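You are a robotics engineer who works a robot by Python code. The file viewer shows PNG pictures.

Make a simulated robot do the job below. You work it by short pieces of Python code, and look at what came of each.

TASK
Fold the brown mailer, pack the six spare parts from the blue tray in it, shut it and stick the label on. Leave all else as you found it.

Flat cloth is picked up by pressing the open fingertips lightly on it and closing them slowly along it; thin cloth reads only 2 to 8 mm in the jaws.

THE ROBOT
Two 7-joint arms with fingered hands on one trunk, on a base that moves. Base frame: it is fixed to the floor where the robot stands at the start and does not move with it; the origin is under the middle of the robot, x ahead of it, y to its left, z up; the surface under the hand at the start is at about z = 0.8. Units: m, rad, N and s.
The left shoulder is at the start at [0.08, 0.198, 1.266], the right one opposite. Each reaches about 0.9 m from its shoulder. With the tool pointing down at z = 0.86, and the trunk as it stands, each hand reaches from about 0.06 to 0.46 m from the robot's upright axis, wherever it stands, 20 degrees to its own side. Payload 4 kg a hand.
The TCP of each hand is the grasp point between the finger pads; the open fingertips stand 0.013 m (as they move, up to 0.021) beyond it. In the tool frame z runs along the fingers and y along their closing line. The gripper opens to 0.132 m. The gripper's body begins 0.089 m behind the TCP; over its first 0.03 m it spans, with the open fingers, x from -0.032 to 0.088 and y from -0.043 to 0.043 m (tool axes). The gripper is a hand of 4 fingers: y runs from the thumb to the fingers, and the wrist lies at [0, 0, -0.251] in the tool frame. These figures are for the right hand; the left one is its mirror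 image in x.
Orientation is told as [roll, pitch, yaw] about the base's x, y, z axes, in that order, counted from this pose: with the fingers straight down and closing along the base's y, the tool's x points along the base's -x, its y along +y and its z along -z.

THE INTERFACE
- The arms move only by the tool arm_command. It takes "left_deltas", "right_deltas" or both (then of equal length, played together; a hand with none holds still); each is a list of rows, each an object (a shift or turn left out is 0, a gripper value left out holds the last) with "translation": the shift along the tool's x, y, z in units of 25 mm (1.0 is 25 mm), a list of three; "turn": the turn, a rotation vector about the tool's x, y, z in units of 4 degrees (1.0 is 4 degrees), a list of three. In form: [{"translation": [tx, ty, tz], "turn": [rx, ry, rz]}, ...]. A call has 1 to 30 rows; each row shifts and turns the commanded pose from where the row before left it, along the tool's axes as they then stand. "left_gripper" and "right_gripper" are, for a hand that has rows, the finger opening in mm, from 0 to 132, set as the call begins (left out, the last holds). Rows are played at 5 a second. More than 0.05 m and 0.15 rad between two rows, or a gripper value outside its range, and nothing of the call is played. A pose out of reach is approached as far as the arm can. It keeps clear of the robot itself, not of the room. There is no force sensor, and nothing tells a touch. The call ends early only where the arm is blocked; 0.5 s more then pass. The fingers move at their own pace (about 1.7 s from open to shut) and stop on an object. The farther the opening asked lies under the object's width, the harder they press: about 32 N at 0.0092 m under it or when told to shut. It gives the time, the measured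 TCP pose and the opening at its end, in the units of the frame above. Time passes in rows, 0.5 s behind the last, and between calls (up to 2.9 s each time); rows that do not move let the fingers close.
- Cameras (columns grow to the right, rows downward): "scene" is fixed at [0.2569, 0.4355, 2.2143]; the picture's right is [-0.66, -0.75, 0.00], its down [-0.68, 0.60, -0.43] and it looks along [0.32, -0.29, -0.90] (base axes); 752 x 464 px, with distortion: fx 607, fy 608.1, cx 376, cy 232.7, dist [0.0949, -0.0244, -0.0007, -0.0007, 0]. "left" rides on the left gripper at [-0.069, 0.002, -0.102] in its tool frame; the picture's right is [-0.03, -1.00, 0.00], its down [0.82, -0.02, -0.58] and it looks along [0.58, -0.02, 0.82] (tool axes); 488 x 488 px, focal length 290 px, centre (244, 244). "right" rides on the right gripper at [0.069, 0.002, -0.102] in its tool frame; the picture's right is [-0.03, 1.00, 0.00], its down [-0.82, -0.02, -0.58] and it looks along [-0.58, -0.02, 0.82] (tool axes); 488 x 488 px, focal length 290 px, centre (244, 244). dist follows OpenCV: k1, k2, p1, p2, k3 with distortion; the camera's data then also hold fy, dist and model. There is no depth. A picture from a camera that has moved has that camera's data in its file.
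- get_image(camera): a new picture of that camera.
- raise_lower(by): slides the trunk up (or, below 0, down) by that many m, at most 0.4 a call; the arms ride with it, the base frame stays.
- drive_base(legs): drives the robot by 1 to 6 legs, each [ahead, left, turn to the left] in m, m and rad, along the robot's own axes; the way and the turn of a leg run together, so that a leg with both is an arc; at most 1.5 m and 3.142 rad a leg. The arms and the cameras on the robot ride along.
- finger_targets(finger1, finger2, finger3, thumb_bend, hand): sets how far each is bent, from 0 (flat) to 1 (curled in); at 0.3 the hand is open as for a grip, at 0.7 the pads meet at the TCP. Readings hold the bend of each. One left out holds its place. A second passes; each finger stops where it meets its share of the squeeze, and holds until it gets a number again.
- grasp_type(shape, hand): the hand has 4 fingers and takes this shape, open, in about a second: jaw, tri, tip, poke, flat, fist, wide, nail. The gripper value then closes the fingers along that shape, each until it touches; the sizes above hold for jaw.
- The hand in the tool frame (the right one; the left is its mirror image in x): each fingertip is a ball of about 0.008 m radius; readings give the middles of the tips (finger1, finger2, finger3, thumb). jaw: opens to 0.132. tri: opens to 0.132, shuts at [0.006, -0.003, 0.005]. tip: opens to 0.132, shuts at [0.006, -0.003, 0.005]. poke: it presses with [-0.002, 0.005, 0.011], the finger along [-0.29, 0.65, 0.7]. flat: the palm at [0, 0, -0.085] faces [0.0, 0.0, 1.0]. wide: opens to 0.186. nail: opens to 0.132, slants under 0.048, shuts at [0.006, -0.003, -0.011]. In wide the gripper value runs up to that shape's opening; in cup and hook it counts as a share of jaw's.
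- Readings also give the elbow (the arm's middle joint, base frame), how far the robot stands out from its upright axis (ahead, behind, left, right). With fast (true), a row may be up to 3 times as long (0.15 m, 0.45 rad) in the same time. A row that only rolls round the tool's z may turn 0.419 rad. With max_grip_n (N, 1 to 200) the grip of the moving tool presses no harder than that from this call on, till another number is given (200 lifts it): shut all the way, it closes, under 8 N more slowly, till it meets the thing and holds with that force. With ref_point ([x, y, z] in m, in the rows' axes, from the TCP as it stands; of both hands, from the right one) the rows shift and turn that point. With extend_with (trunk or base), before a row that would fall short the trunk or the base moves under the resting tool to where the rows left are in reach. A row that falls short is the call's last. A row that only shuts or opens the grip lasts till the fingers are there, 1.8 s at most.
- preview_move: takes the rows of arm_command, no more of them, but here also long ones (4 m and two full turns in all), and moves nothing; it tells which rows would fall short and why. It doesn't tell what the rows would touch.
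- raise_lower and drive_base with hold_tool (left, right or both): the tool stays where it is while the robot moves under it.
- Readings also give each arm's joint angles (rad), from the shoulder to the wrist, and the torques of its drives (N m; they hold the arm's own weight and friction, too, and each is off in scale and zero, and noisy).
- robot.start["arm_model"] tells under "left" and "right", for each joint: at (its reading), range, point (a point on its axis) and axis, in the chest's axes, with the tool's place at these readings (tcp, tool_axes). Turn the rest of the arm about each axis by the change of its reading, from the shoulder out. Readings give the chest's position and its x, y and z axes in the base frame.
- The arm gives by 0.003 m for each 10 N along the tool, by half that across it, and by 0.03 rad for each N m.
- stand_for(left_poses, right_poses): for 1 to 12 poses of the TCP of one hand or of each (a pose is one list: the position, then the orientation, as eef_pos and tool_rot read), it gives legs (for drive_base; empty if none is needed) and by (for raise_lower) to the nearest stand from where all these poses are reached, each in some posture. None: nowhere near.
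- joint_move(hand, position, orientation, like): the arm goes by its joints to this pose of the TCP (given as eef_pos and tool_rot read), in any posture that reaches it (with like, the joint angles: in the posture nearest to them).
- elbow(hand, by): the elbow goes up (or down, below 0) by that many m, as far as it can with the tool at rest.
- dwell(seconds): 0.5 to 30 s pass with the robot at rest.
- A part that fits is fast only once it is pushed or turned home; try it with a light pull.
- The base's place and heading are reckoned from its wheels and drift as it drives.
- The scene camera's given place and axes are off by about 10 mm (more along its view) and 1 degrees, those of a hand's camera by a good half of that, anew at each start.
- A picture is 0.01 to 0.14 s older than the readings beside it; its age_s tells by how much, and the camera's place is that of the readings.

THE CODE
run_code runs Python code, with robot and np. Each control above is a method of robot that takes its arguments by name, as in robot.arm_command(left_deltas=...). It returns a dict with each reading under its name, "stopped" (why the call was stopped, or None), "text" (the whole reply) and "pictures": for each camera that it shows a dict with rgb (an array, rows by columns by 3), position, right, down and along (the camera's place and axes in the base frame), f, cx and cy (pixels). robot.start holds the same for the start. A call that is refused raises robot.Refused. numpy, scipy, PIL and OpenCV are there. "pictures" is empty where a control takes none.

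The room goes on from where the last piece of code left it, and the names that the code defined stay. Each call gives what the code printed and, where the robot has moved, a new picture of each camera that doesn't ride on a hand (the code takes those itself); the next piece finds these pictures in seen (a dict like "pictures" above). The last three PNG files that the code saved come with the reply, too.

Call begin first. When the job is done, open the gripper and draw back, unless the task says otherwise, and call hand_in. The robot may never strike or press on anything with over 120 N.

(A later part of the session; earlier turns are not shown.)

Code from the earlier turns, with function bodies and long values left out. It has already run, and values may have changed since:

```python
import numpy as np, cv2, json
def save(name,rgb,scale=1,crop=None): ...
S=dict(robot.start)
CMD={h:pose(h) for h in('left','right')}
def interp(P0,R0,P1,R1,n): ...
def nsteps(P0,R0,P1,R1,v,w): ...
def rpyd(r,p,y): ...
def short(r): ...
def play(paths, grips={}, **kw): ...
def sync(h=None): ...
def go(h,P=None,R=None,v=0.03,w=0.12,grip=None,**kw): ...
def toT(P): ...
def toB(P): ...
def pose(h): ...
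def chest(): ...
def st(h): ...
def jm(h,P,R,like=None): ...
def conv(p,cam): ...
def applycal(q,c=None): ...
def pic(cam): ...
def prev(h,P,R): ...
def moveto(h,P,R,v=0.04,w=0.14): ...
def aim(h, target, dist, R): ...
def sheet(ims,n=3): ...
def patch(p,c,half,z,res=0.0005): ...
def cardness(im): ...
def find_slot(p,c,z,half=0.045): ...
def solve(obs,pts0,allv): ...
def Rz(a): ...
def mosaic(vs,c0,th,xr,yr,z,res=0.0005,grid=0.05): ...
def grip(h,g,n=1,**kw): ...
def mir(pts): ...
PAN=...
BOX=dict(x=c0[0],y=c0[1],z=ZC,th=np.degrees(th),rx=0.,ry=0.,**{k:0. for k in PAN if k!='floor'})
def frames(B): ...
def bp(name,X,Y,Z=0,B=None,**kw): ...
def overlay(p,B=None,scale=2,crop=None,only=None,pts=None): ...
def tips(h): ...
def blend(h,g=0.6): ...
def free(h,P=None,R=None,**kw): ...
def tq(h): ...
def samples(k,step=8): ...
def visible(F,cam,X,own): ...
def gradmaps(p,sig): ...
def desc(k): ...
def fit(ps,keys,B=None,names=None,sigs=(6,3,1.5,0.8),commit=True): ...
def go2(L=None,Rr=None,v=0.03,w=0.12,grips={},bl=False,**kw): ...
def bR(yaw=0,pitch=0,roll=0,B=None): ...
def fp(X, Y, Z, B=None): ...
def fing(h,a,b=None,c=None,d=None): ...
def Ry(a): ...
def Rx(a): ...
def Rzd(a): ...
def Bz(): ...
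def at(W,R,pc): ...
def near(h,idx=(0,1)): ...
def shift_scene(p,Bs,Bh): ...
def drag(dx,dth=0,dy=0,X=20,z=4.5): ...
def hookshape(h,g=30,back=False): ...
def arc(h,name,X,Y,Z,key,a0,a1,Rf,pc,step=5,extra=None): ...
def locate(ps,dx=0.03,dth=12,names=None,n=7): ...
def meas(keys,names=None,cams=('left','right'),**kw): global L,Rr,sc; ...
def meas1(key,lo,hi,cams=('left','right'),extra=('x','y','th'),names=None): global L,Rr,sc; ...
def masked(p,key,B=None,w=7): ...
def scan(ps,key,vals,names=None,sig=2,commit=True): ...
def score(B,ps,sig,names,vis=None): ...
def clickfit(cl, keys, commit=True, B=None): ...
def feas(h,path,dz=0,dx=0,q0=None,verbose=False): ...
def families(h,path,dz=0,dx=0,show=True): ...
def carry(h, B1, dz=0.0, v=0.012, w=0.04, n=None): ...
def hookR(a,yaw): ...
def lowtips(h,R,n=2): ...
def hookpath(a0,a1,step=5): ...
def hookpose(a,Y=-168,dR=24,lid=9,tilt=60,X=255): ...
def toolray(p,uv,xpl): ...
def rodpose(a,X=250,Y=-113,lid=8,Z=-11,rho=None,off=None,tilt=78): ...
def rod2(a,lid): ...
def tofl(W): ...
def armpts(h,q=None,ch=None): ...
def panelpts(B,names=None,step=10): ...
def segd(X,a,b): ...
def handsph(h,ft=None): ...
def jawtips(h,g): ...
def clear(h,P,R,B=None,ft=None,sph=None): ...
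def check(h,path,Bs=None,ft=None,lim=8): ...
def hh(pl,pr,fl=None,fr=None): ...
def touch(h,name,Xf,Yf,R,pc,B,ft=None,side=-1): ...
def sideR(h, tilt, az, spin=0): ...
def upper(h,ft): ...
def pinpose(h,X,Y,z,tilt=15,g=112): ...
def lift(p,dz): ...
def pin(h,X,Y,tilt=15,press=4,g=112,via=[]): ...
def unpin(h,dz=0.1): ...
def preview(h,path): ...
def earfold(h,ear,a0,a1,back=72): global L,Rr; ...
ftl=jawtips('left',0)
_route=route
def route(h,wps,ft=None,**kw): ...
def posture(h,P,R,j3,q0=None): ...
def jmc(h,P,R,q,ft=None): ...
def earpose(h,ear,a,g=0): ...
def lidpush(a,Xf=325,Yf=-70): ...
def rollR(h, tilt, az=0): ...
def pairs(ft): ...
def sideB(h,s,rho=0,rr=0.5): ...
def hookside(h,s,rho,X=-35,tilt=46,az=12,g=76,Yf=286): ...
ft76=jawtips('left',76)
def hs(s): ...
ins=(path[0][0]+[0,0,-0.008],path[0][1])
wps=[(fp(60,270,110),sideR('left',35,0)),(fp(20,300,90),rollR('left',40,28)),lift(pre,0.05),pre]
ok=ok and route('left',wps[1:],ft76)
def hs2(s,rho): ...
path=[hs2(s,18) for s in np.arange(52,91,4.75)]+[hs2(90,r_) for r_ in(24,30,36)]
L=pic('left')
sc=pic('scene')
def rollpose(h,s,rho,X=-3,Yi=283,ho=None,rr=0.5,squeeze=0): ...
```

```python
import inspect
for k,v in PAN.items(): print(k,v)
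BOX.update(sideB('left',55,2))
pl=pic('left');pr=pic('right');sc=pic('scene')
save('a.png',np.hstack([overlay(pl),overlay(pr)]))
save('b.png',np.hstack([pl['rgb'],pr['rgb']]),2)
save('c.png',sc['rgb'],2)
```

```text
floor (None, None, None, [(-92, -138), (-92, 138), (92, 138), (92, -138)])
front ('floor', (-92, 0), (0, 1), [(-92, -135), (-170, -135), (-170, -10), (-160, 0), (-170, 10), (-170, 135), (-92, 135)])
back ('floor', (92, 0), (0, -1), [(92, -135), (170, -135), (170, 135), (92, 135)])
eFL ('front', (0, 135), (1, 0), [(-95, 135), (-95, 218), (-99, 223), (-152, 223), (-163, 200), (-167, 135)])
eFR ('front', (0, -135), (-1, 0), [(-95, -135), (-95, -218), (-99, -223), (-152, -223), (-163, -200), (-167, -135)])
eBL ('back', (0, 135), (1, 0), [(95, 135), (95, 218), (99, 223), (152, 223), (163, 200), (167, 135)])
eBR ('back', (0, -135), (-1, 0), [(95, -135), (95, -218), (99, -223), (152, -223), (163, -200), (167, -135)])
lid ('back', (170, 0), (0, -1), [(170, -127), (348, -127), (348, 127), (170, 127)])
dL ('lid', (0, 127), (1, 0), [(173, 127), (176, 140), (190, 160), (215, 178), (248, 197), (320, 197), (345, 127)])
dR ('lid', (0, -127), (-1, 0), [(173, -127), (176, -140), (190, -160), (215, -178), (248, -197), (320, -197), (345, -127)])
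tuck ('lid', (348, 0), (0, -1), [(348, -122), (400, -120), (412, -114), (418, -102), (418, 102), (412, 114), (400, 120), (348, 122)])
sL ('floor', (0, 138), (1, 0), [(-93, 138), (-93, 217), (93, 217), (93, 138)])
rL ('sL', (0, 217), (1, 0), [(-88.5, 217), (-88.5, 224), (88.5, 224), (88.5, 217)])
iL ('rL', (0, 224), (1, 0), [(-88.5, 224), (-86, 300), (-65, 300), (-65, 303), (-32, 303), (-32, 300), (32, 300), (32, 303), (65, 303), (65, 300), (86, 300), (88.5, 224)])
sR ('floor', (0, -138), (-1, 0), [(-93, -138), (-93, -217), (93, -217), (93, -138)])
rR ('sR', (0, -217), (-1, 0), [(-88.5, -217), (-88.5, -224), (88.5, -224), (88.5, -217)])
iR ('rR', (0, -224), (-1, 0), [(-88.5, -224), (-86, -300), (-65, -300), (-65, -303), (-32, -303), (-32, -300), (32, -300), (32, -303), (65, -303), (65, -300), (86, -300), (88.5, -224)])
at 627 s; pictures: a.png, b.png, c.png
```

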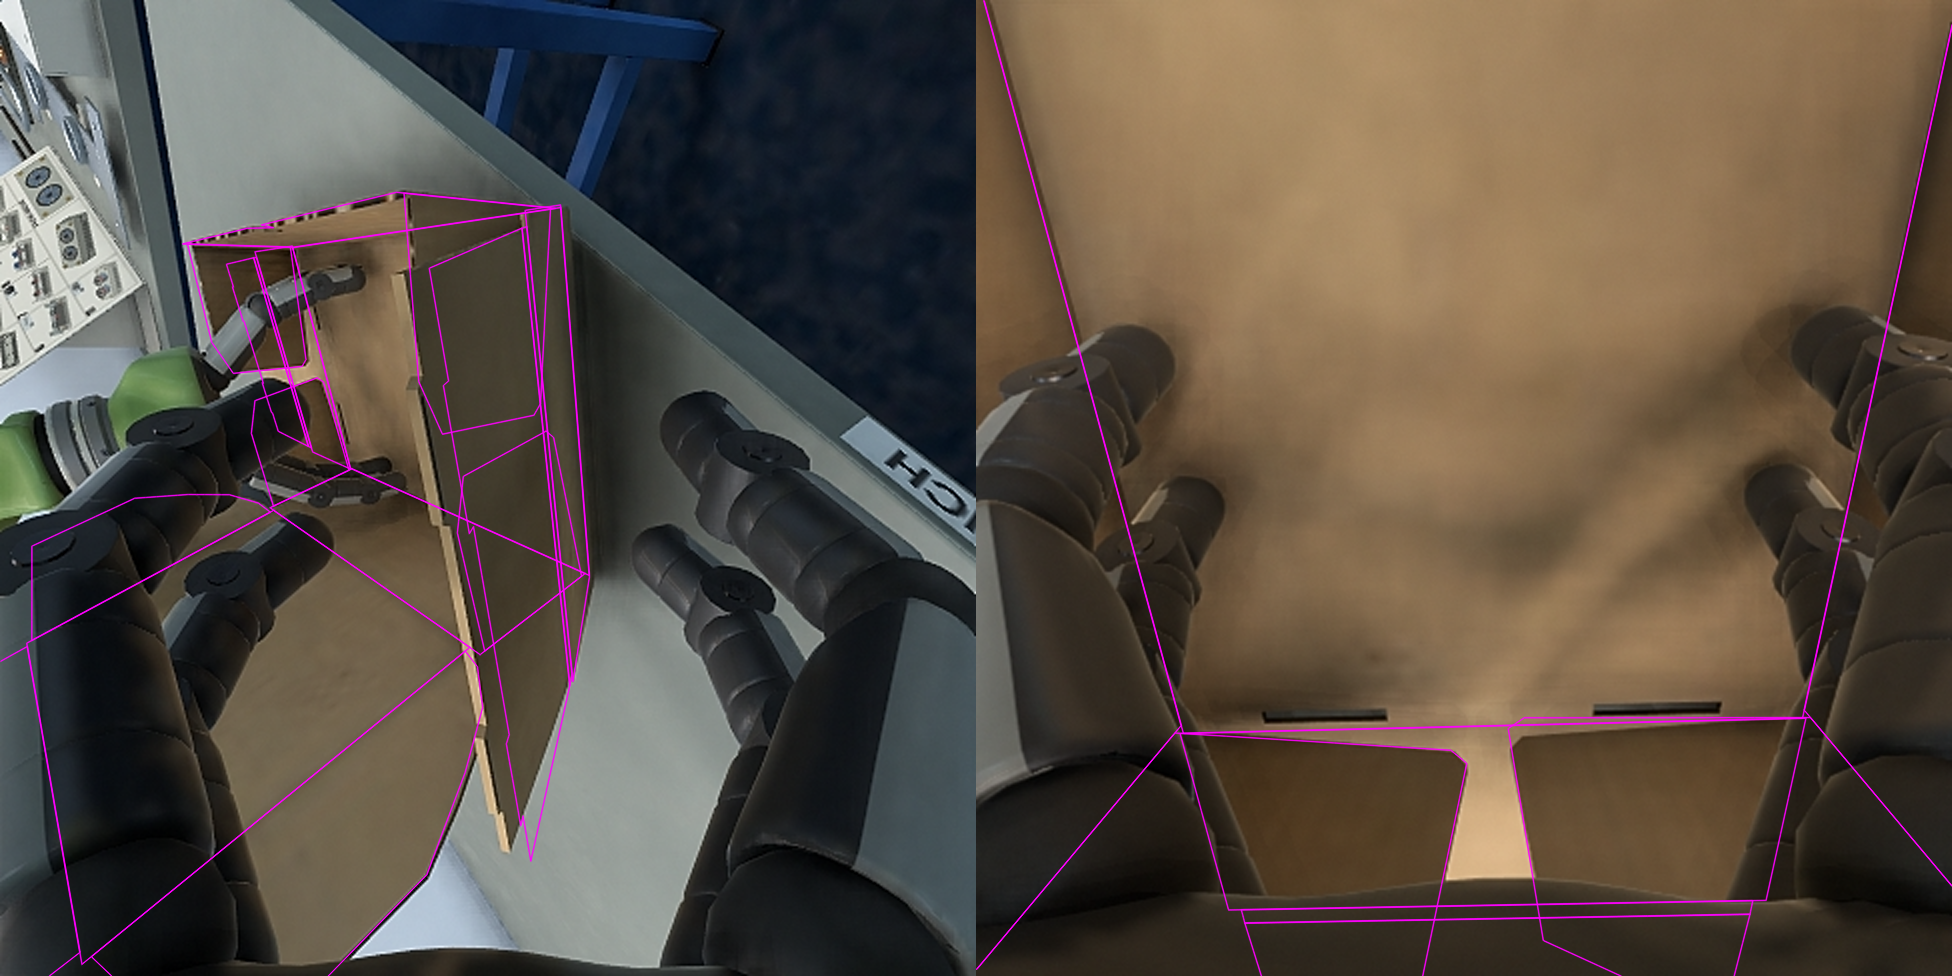

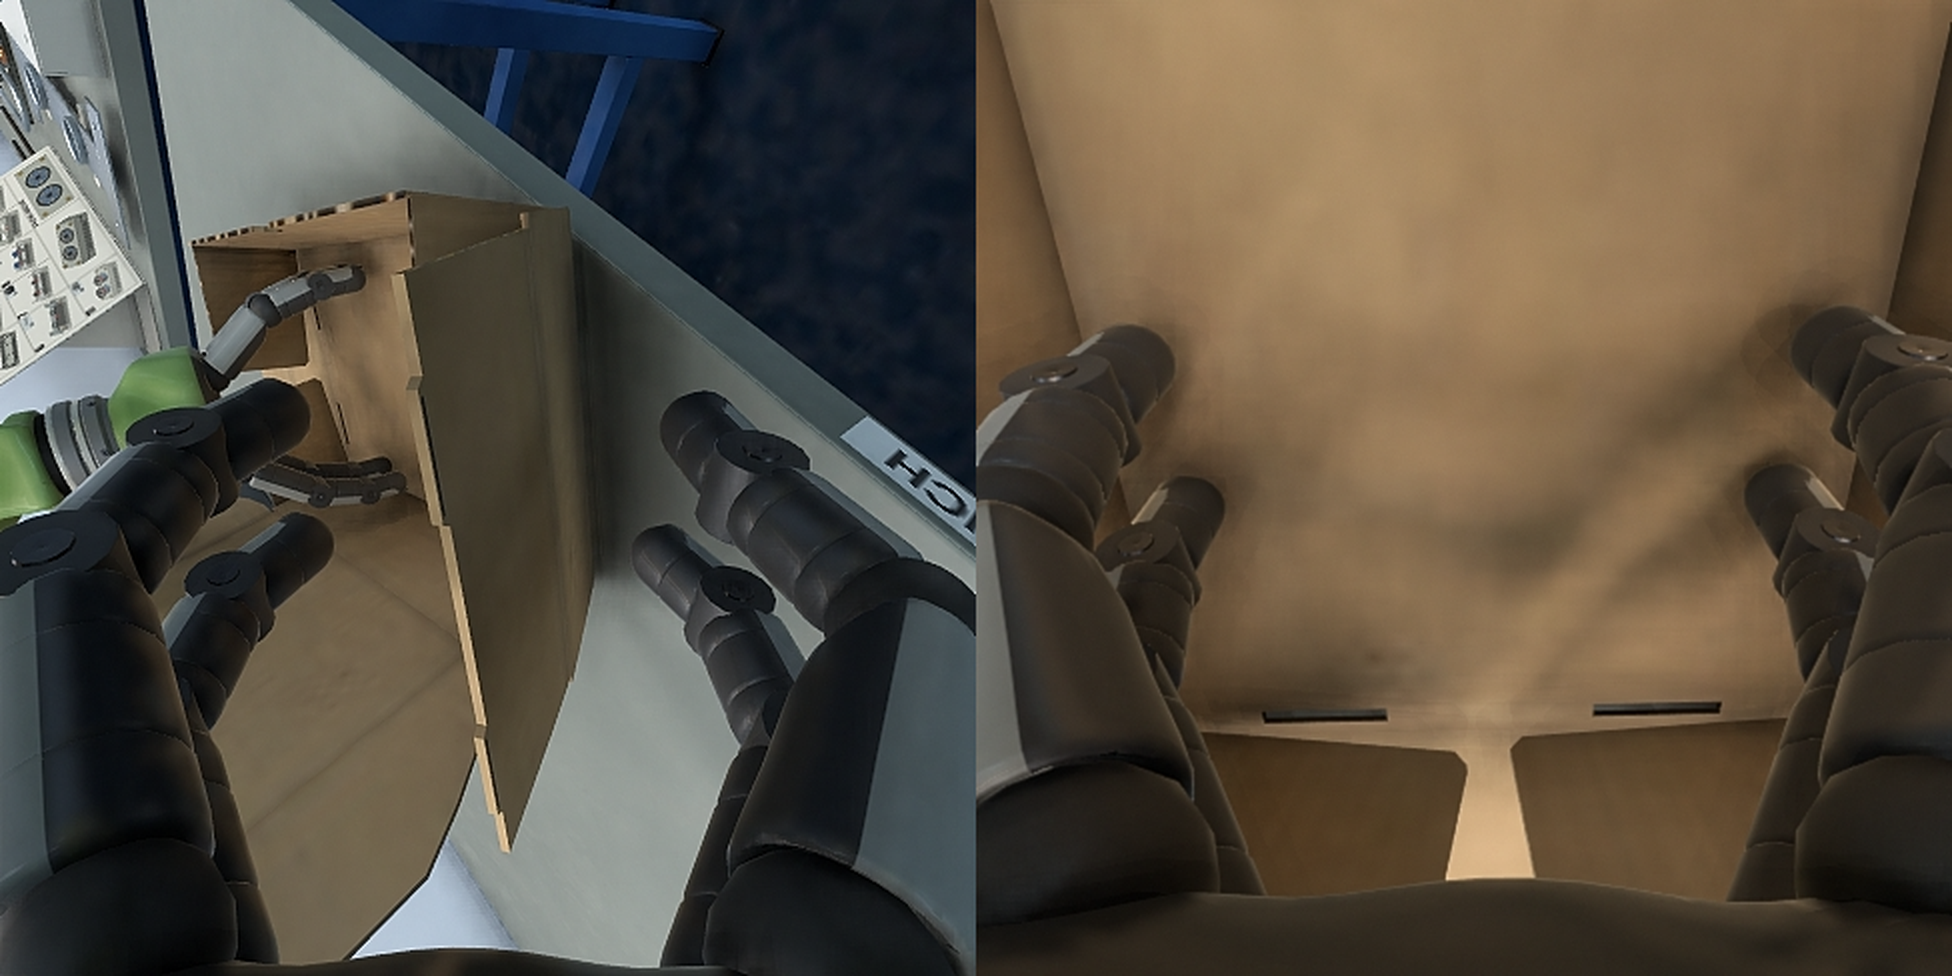

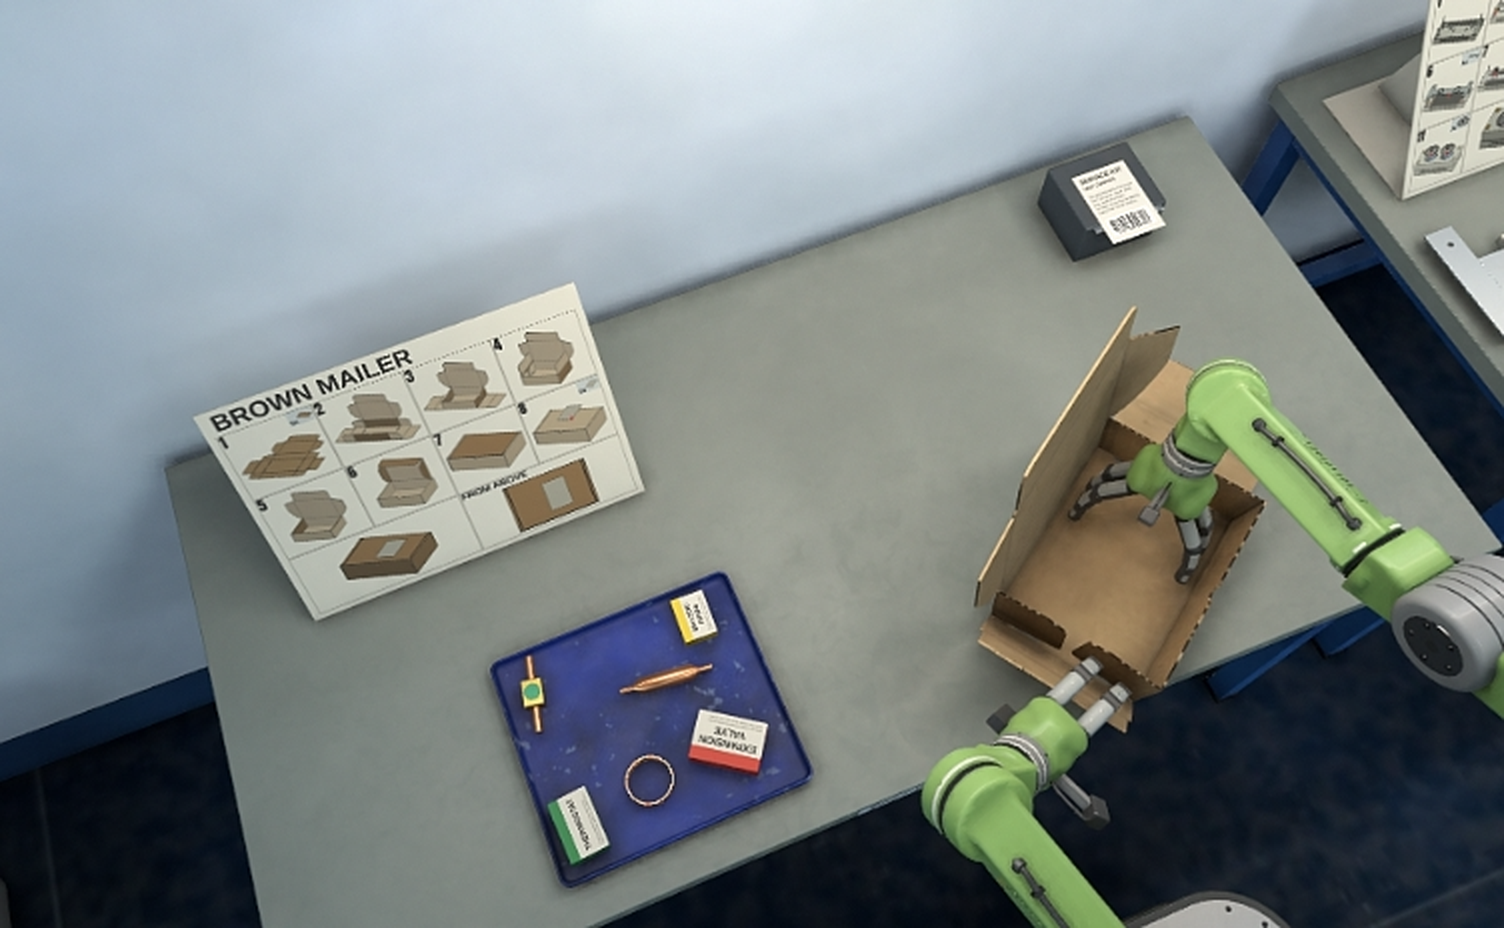

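```python
best=[]
for s_ in np.arange(52,66,1.0):
    for rho in (-2,0,2,4,6):
        best.append((score(sideB('left',s_,rho),[pl],1.5,['sL','iL'])[0],s_,rho))
best.sort(reverse=True); print(best[:6])
BOX.update(sideB('left',best[0][1],best[0][2]))
save('a.png',overlay(pl))
print(tofl(tips('left')).round(0), tofl(tips('right')).round(0))
for rho in (30,45,60,75,90,105,120,135):
    (P,R),g,t=rollpose('left',90,rho); print(rho,round(g),round(t),tofl(P).round(0),{k:v for k,v in clear('left',P,R,sideB('left',90,rho),jawtips('left',g)).items() if v[0]<10},hh((P,R),CMD['right'],jawtips('left',g),None))
print(tq('left'),tq('right'),S['left_joint angles'] if 'left_joint angles' in S else list(S))
```

```text
[(np.float64(14.319862657586512), np.float64(55.0), 6), (np.float64(13.81912392025882), np.float64(56.0), 4), (np.float64(13.23964000412514), np.float64(57.0), 2), (np.float64(12.96002761144597), np.float64(58.0), 0), (np.float64(12.91079636329479), np.float64(59.0), -2), (np.float64(12.219799978607012), np.float64(56.0), 6)]
[[-60. 195. 159.]
 [-25. 186. 160.]
 [-10. 246.  91.]
 [-46. 255.  91.]] [[ 71. -27.  19.]
 [ 70. -62.  10.]
 [-69. -61.  10.]
 [-69. -25.  19.]]
30 76 70 [[ -3. 138. 101.]] {'eFL': (7, 'tip3'), 'eBL': (9, 'tip2'), 'sL': (0, 'tip3'), 'iL': (0, 'tip0')} (94, 'tip1', 'cam')
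45 76 59 [[ -3. 130.  98.]] {'eFL': (7, 'tip3'), 'eBL': (9, 'tip2'), 'sL': (0, 'tip3'), 'iL': (0, 'tip1')} (79, 'tip1', 'cam')
60 75 49 [[ -3. 123.  94.]] {'eFL': (7, 'tip3'), 'eBL': (9, 'tip2'), 'sL': (0, 'tip3'), 'iL': (0, 'tip1')} (68, 'tip1', 'cam')
75 73 39 [[ -3. 118.  87.]] {'eFL': (7, 'tip3'), 'eBL': (9, 'tip2'), 'sL': (0, 'tip2'), 'iL': (0, 'tip0')} (62, 'tip1', 'cam')
90 70 30 [[ -3. 114.  79.]] {'eFL': (7, 'tip3'), 'eBL': (9, 'tip2'), 'sL': (0, 'tip2'), 'iL': (0, 'tip1')} (57, 'dist1', 'cam')
105 65 20 [[ -3. 112.  70.]] {'eFL': (7, 'tip3'), 'eBL': (9, 'tip2'), 'sL': (0, 'tip3'), 'iL': (0, 'tip0')} (54, 'mid1', 'cam')
120 59 10 [[ -3. 113.  61.]] {'eFL': (7, 'tip3'), 'eBL': (9, 'tip2'), 'sL': (0, 'tip2'), 'iL': (1, 'tip0')} (49, 'mid1', 'cam')
135 51 1 [[ -3. 115.  52.]] {'eFL': (7, 'tip3'), 'eBL': (9, 'tip2'), 'sL': (0, 'tip2'), 'iL': (1, 'tip1')} (53, 'prox1', 'cam')
[-0.48  7.83  9.73  5.62  0.6   0.47  0.02] [-0.77  8.11  4.12 -0.02 -0.19 -0.1  -0.04] [0.349, -0.569, 1.049, 1.422, 1.677, -2.251, -0.52]
at 627 s; pictures: a.png
```

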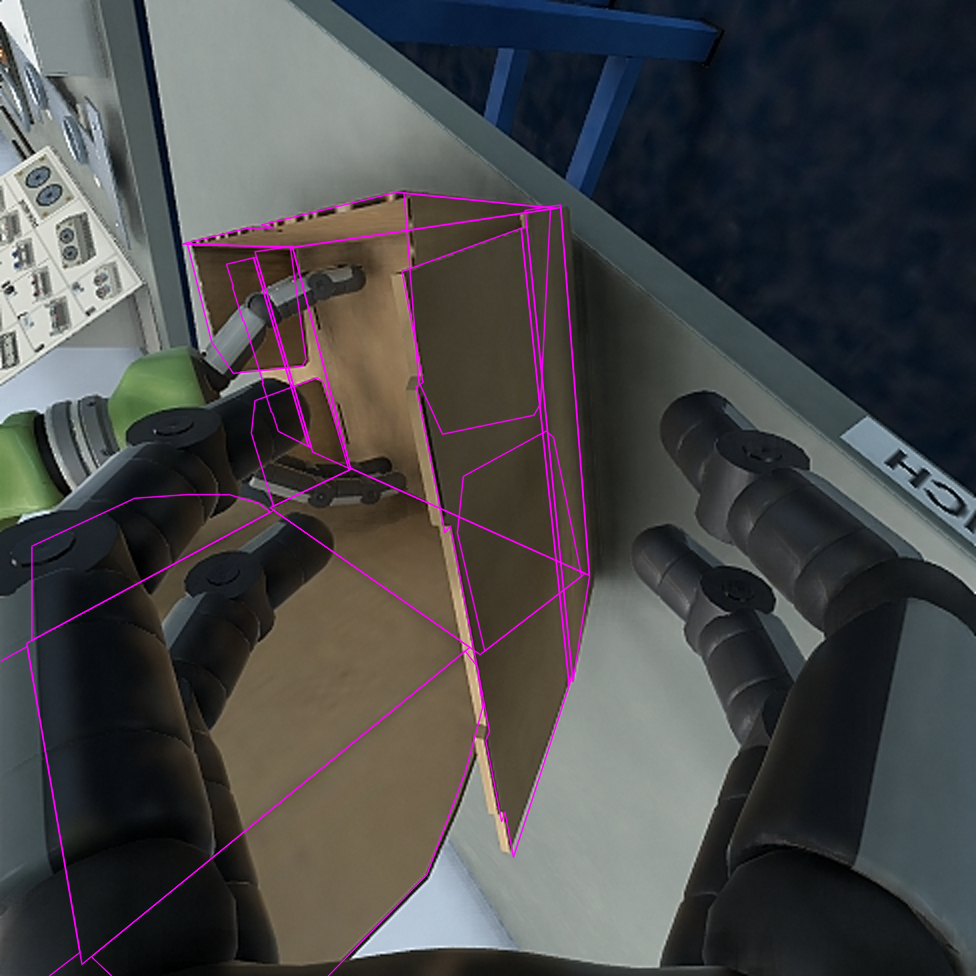

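```python
def pushside(h,s,rho,tilt,az=0,X=-3,g=76,Yf=283,off=0):
    k='L' if h=='left' else 'R'; sg=1 if h=='left' else -1; R=rollR(h,tilt,az); ft=jawtips(h,g); B=sideB(h,s,rho)
    P,R=touch(h,'i'+k,X,sg*Yf,R,pairs(ft)[0],B,ft)
    return P-frames(B)['i'+k][0][:,2]*off/1000,R
for s_,rho,t in [(55,6,49),(55,6,58),(55,6,65),(70,8,55),(70,8,49),(90,10,49),(90,30,49),(90,45,49),(90,60,49)]:
    P,R=pushside('left',s_,rho,t); print(s_,rho,t,tofl(P).round(0),{k:v for k,v in clear('left',P,R,sideB('left',s_,rho),jawtips('left',76)).items() if v[0]<12},hh((P,R),CMD['right'],jawtips('left',76),None))
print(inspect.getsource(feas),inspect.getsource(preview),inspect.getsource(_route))
```

```text
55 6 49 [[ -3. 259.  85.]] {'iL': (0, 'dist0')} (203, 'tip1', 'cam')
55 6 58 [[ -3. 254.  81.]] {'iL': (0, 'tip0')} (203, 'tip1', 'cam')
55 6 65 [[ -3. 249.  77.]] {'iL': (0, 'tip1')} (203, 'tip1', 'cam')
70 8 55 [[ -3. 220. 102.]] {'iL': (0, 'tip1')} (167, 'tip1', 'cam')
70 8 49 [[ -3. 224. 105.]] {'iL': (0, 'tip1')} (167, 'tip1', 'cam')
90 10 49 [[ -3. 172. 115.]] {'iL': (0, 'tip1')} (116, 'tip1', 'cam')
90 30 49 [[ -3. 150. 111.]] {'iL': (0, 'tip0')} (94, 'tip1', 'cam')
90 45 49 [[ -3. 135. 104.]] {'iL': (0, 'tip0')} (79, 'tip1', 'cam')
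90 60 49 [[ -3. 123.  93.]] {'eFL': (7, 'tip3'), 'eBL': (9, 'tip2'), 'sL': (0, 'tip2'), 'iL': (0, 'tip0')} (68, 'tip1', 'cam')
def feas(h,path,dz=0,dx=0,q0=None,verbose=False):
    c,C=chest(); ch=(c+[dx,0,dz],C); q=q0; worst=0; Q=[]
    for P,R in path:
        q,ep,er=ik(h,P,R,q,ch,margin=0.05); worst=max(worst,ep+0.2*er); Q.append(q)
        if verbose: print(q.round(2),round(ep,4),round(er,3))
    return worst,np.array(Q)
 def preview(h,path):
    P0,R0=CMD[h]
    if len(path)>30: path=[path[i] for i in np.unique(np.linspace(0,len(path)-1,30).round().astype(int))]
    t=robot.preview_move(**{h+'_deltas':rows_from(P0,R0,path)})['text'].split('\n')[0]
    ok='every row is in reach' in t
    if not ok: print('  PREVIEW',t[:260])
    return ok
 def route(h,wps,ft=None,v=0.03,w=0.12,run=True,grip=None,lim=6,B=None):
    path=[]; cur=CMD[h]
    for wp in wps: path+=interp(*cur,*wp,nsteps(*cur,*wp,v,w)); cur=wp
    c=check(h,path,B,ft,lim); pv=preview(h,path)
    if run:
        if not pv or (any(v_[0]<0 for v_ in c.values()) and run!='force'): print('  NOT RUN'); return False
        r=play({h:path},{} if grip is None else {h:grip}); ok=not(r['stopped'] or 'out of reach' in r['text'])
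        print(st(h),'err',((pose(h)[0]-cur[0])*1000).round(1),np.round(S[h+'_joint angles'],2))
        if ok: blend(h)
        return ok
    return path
at 627 s; pictures: none, as the robot has not moved
```

```python
ft=jawtips('left',76)
P,R=CMD['left']
w1=(P-R[:,2]*0.065,R)
st_=pushside('left',55,6,52,off=12)
w2=(st_[0]+Bz()@[0,0.035,0.01],st_[1])
print(tofl(w1[0]),tofl(w2[0]))
path=route('left',[w1,w2,st_],ft,run=False)
seq=[(55,6,52),(65,7,51),(75,8,50),(85,9,49),(90,15,49),(90,30,49),(90,45,49),(90,60,49)]
pp=[pushside('left',*a) for a in seq]+[rollpose('left',90,r_)[0] for r_ in (75,90,105,120,135)]
w,Q=feas('left',[w1,w2,st_]+pp); print(w); print(Q.round(2))
```

```text
[[-19.9236 273.3069 174.2916]] [[ -3.     303.0025  87.9311]]
  clearance left 9 {}
0.00017655988823980824
[[ 0.49 -0.61  1.25  1.34  1.93 -2.55 -0.33]
 [ 0.64 -0.57  0.87  1.49  1.68 -2.17 -0.68]
 [ 0.52 -0.54  0.81  1.5   1.58 -2.02 -0.71]
 [ 0.49 -0.54  0.82  1.51  1.56 -2.   -0.69]
 [ 0.41 -0.54  0.84  1.53  1.51 -1.96 -0.62]
 [ 0.32 -0.52  0.86  1.53  1.45 -1.92 -0.56]
 [ 0.23 -0.49  0.86  1.52  1.38 -1.87 -0.5 ]
 [ 0.18 -0.46  0.85  1.5   1.34 -1.82 -0.49]
 [ 0.13 -0.43  0.84  1.48  1.3  -1.77 -0.48]
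 [ 0.09 -0.4   0.81  1.46  1.26 -1.72 -0.49]
 [ 0.06 -0.37  0.78  1.43  1.23 -1.66 -0.52]
 [-0.03 -0.32  0.84  1.37  1.1  -1.78 -0.34]
 [-0.11 -0.25  0.88  1.28  1.   -1.91 -0.2 ]
 [-0.18 -0.16  0.9   1.17  0.93 -2.04 -0.07]
 [-0.25 -0.05  0.9   1.03  0.87 -2.16  0.04]
 [-0.3   0.05  0.87  0.89  0.82 -2.25  0.12]]
at 627 s; pictures: scene
```

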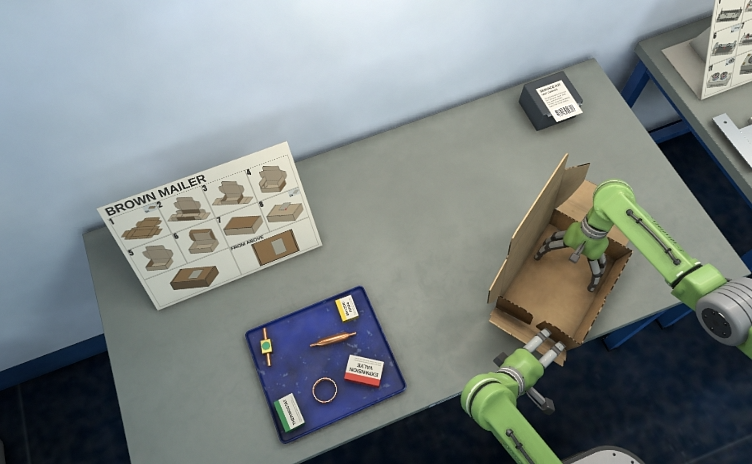

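```python
ok=route('left',[w1,w2,st_],ft,v=0.02)
pl=pic('left'); sc=pic('scene')
save('a.png',np.hstack([overlay(pl),cv2.resize(sc['rgb'][140:420,420:700],(976,976),interpolation=cv2.INTER_CUBIC)]))
print(tofl(tips('left')).round(0))
```

```text
clearance left 11 {}
left P=[0.2676 0.1798 0.8785] rpy=[  52.1    0.3 -146.8] grip=0.0759 err [ 1.1 -0.2 -1.4] [ 0.53 -0.59  0.88  1.44  1.57 -2.   -0.75]
[[-20. 235. 109.]
 [ 16. 235. 110.]
 [ 16. 292.  37.]
 [-21. 292.  37.]]
at 629 s; pictures: scene, a.png
```

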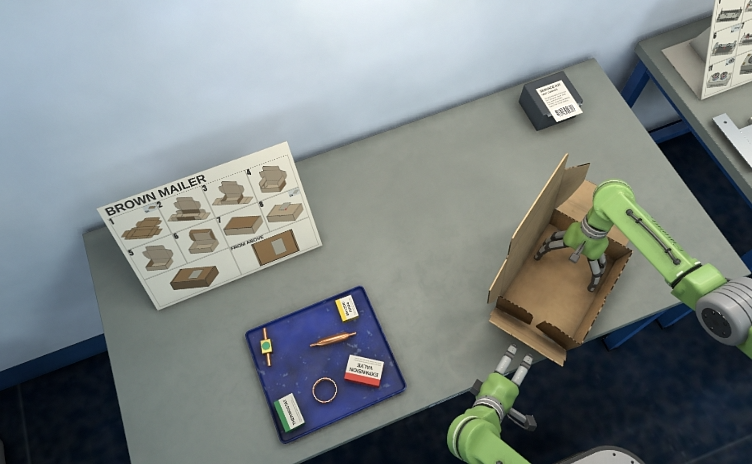

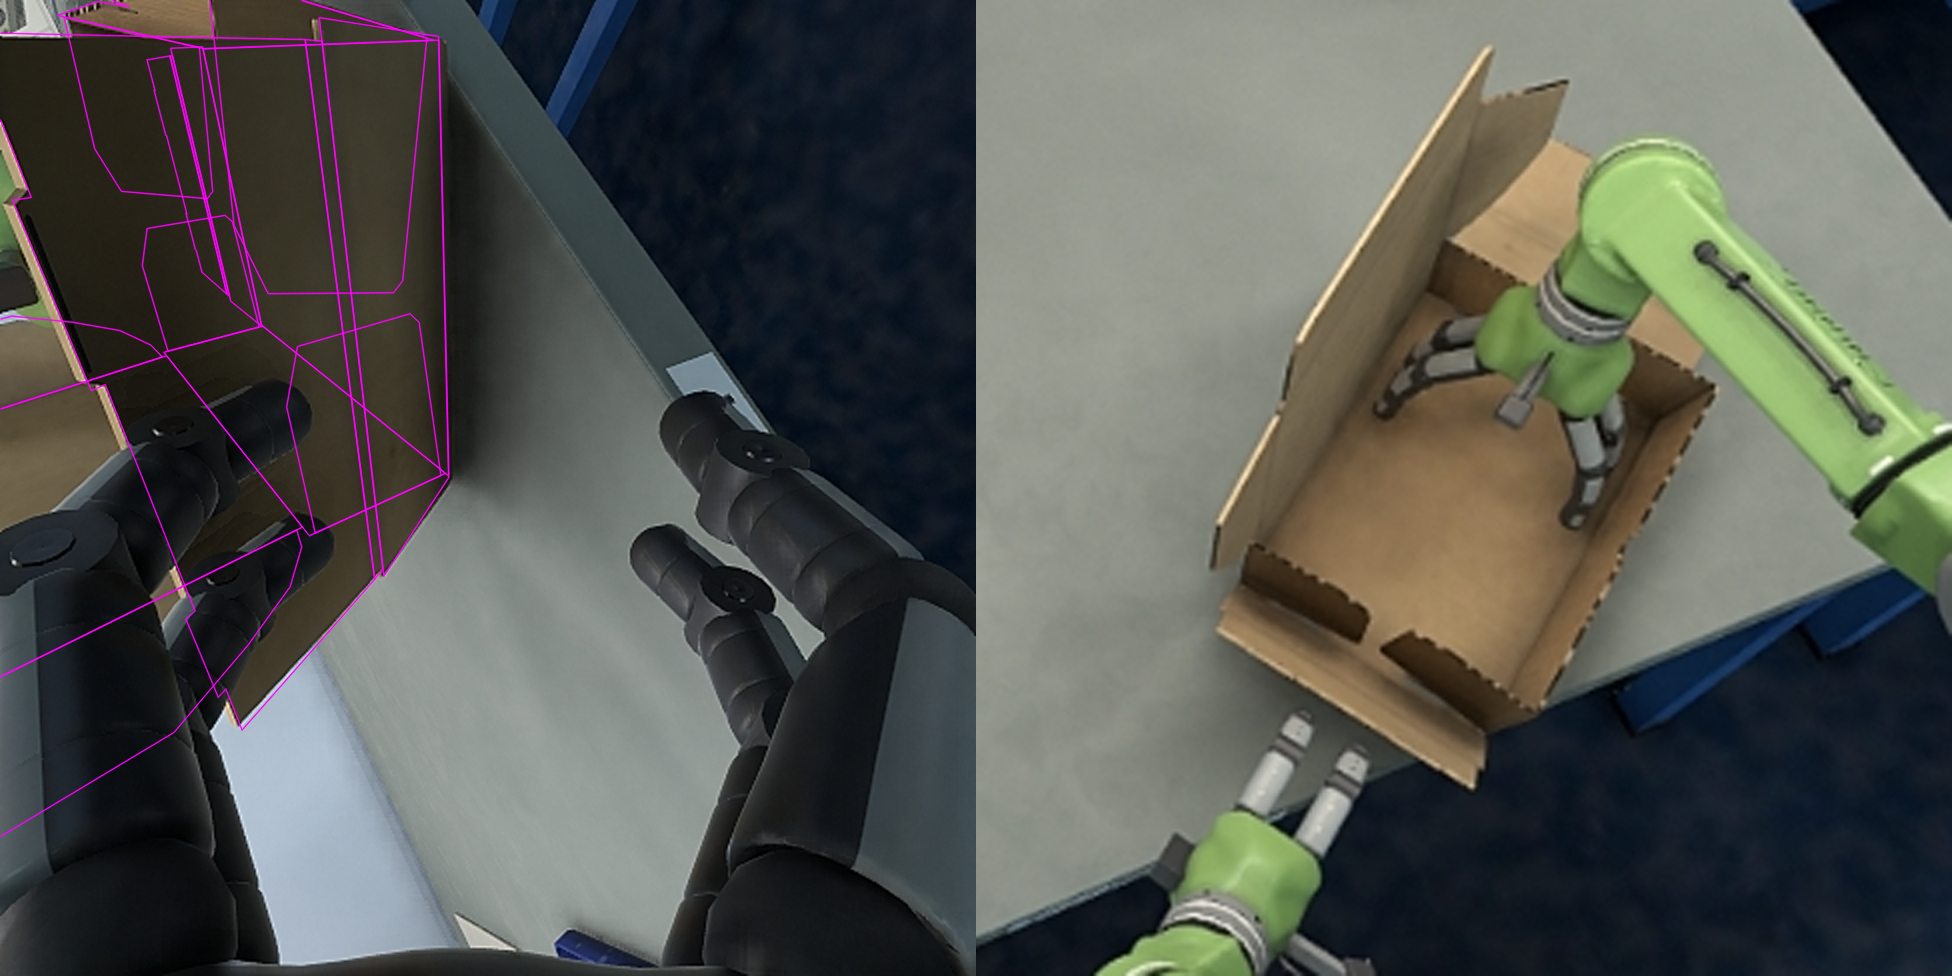

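```python
def runwp(h,wps,v=0.008,w=0.05,grip=None,**kw):
    path=[]; cur=CMD[h]
    for wp in wps: path+=interp(*cur,*wp,nsteps(*cur,*wp,v,w)); cur=wp
    r=play({h:path},{} if grip is None else {h:grip},**kw)
    print(st(h),'err',((pose(h)[0]-cur[0])*1000).round(1),np.round(S[h+'_joint angles'],2),tq(h)); return r
def look3(name='a.png',crop=(420,140,700,420),ov=True):
    global pl,pr,sc
    pl=pic('left'); pr=pic('right'); sc=pic('scene')
    s3=cv2.resize(sc['rgb'][crop[1]:crop[3],crop[0]:crop[2]],(732,732),interpolation=cv2.INTER_CUBIC)
    f=(lambda p:overlay(p,scale=1.5)) if ov else (lambda p:cv2.resize(p['rgb'],(732,732),interpolation=cv2.INTER_CUBIC))
    save(name,np.hstack([f(pl),f(pr),s3]))
runwp('left',pp[:6])
BOX.update(sideB('left',90,30)); look3()
```

```text
left P=[0.3304 0.0805 0.9128] rpy=[  49.2    0.  -146.9] grip=0.0757 err [-0.4 -0.8 -0.1] [ 0.14 -0.48  0.92  1.44  1.3  -1.74 -0.52] [-1.09  9.42  9.71  5.71  0.78  0.74  0.01]
at 634 s; pictures: scene
```

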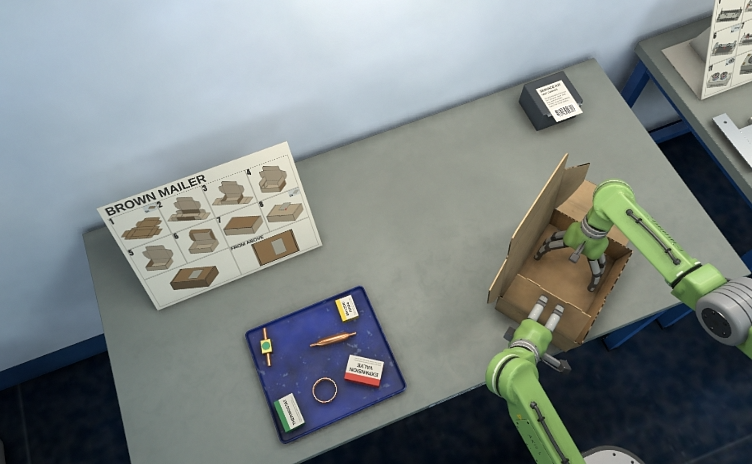

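```python
def look3(name='a.png',crop=(420,140,700,420),ov=True):
    global pl,pr,sc
    pl=pic('left'); pr=pic('right'); sc=pic('scene')
    s3=cv2.resize(sc['rgb'][crop[1]:crop[3],crop[0]:crop[2]],(976,976),interpolation=cv2.INTER_CUBIC)
    f=(lambda p:overlay(p,scale=2)) if ov else (lambda p:cv2.resize(p['rgb'],(976,976),interpolation=cv2.INTER_CUBIC))
    save(name,np.hstack([f(pl),f(pr)])); save('s.png',s3,0.8)
look3()
```

```text
at 634 s; pictures: a.png, s.png
```

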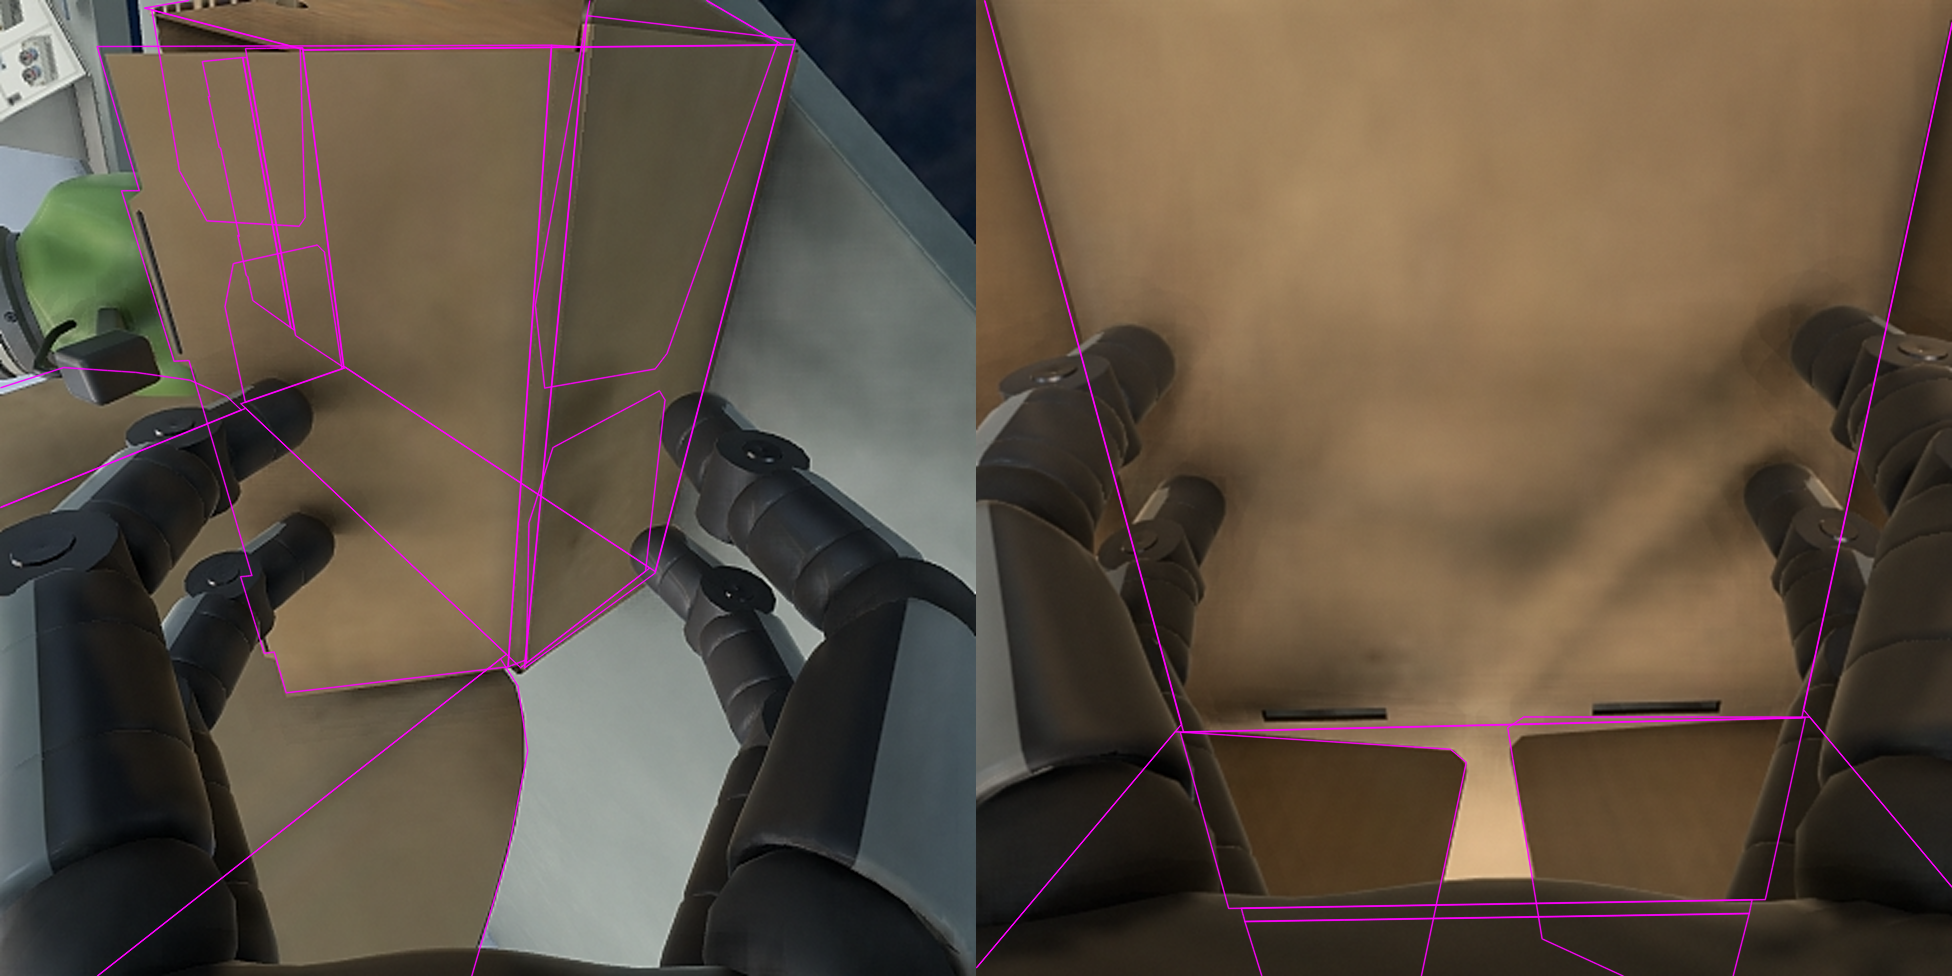

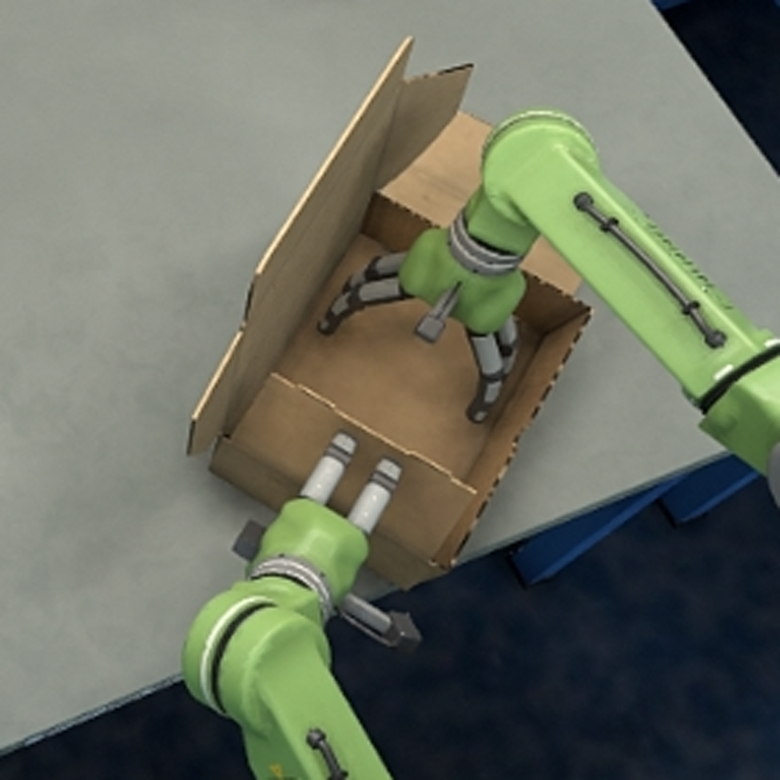

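```python
runwp('left',pp[6:8])
for rho in (75,90):
    wp,g,t=rollpose('left',90,rho); runwp('left',[wp],grip=g if abs(g-76)>3 else None)
BOX.update(sideB('left',90,90)); look3(); print(tofl(tips('left')).round(0))
```

```text
left P=[0.3447 0.0591 0.8936] rpy=[  49.2   -0.1 -147. ] grip=0.0765 err [-1.   0.7 -1.1] [ 0.07 -0.42  0.86  1.38  1.23 -1.64 -0.55] [-0.19  9.63  9.54  5.71  0.66  0.52  0.  ]
left P=[0.3483 0.0536 0.8902] rpy=[  39.1    0.  -146.8] grip=0.0763 err [-0.3 -0.3  1.6] [-0.02 -0.37  0.92  1.32  1.09 -1.76 -0.37] [-0.24 10.71  9.79  5.34  0.34  0.37  0.05]
left P=[0.3507 0.0495 0.8799] rpy=[  29.4    0.2 -147. ] grip=0.0728 err [ 0.2 -1.4 -0.7] [-0.11 -0.3   0.96  1.23  0.99 -1.88 -0.22] [ 0.23 11.1   9.59  5.06  0.05 -0.03 -0.03]
[[-21.  69.  96.]
 [ 14.  69.  97.]
 [ 15. 149.  52.]
 [-22. 148.  53.]]
at 639 s; pictures: scene, a.png, s.png
```

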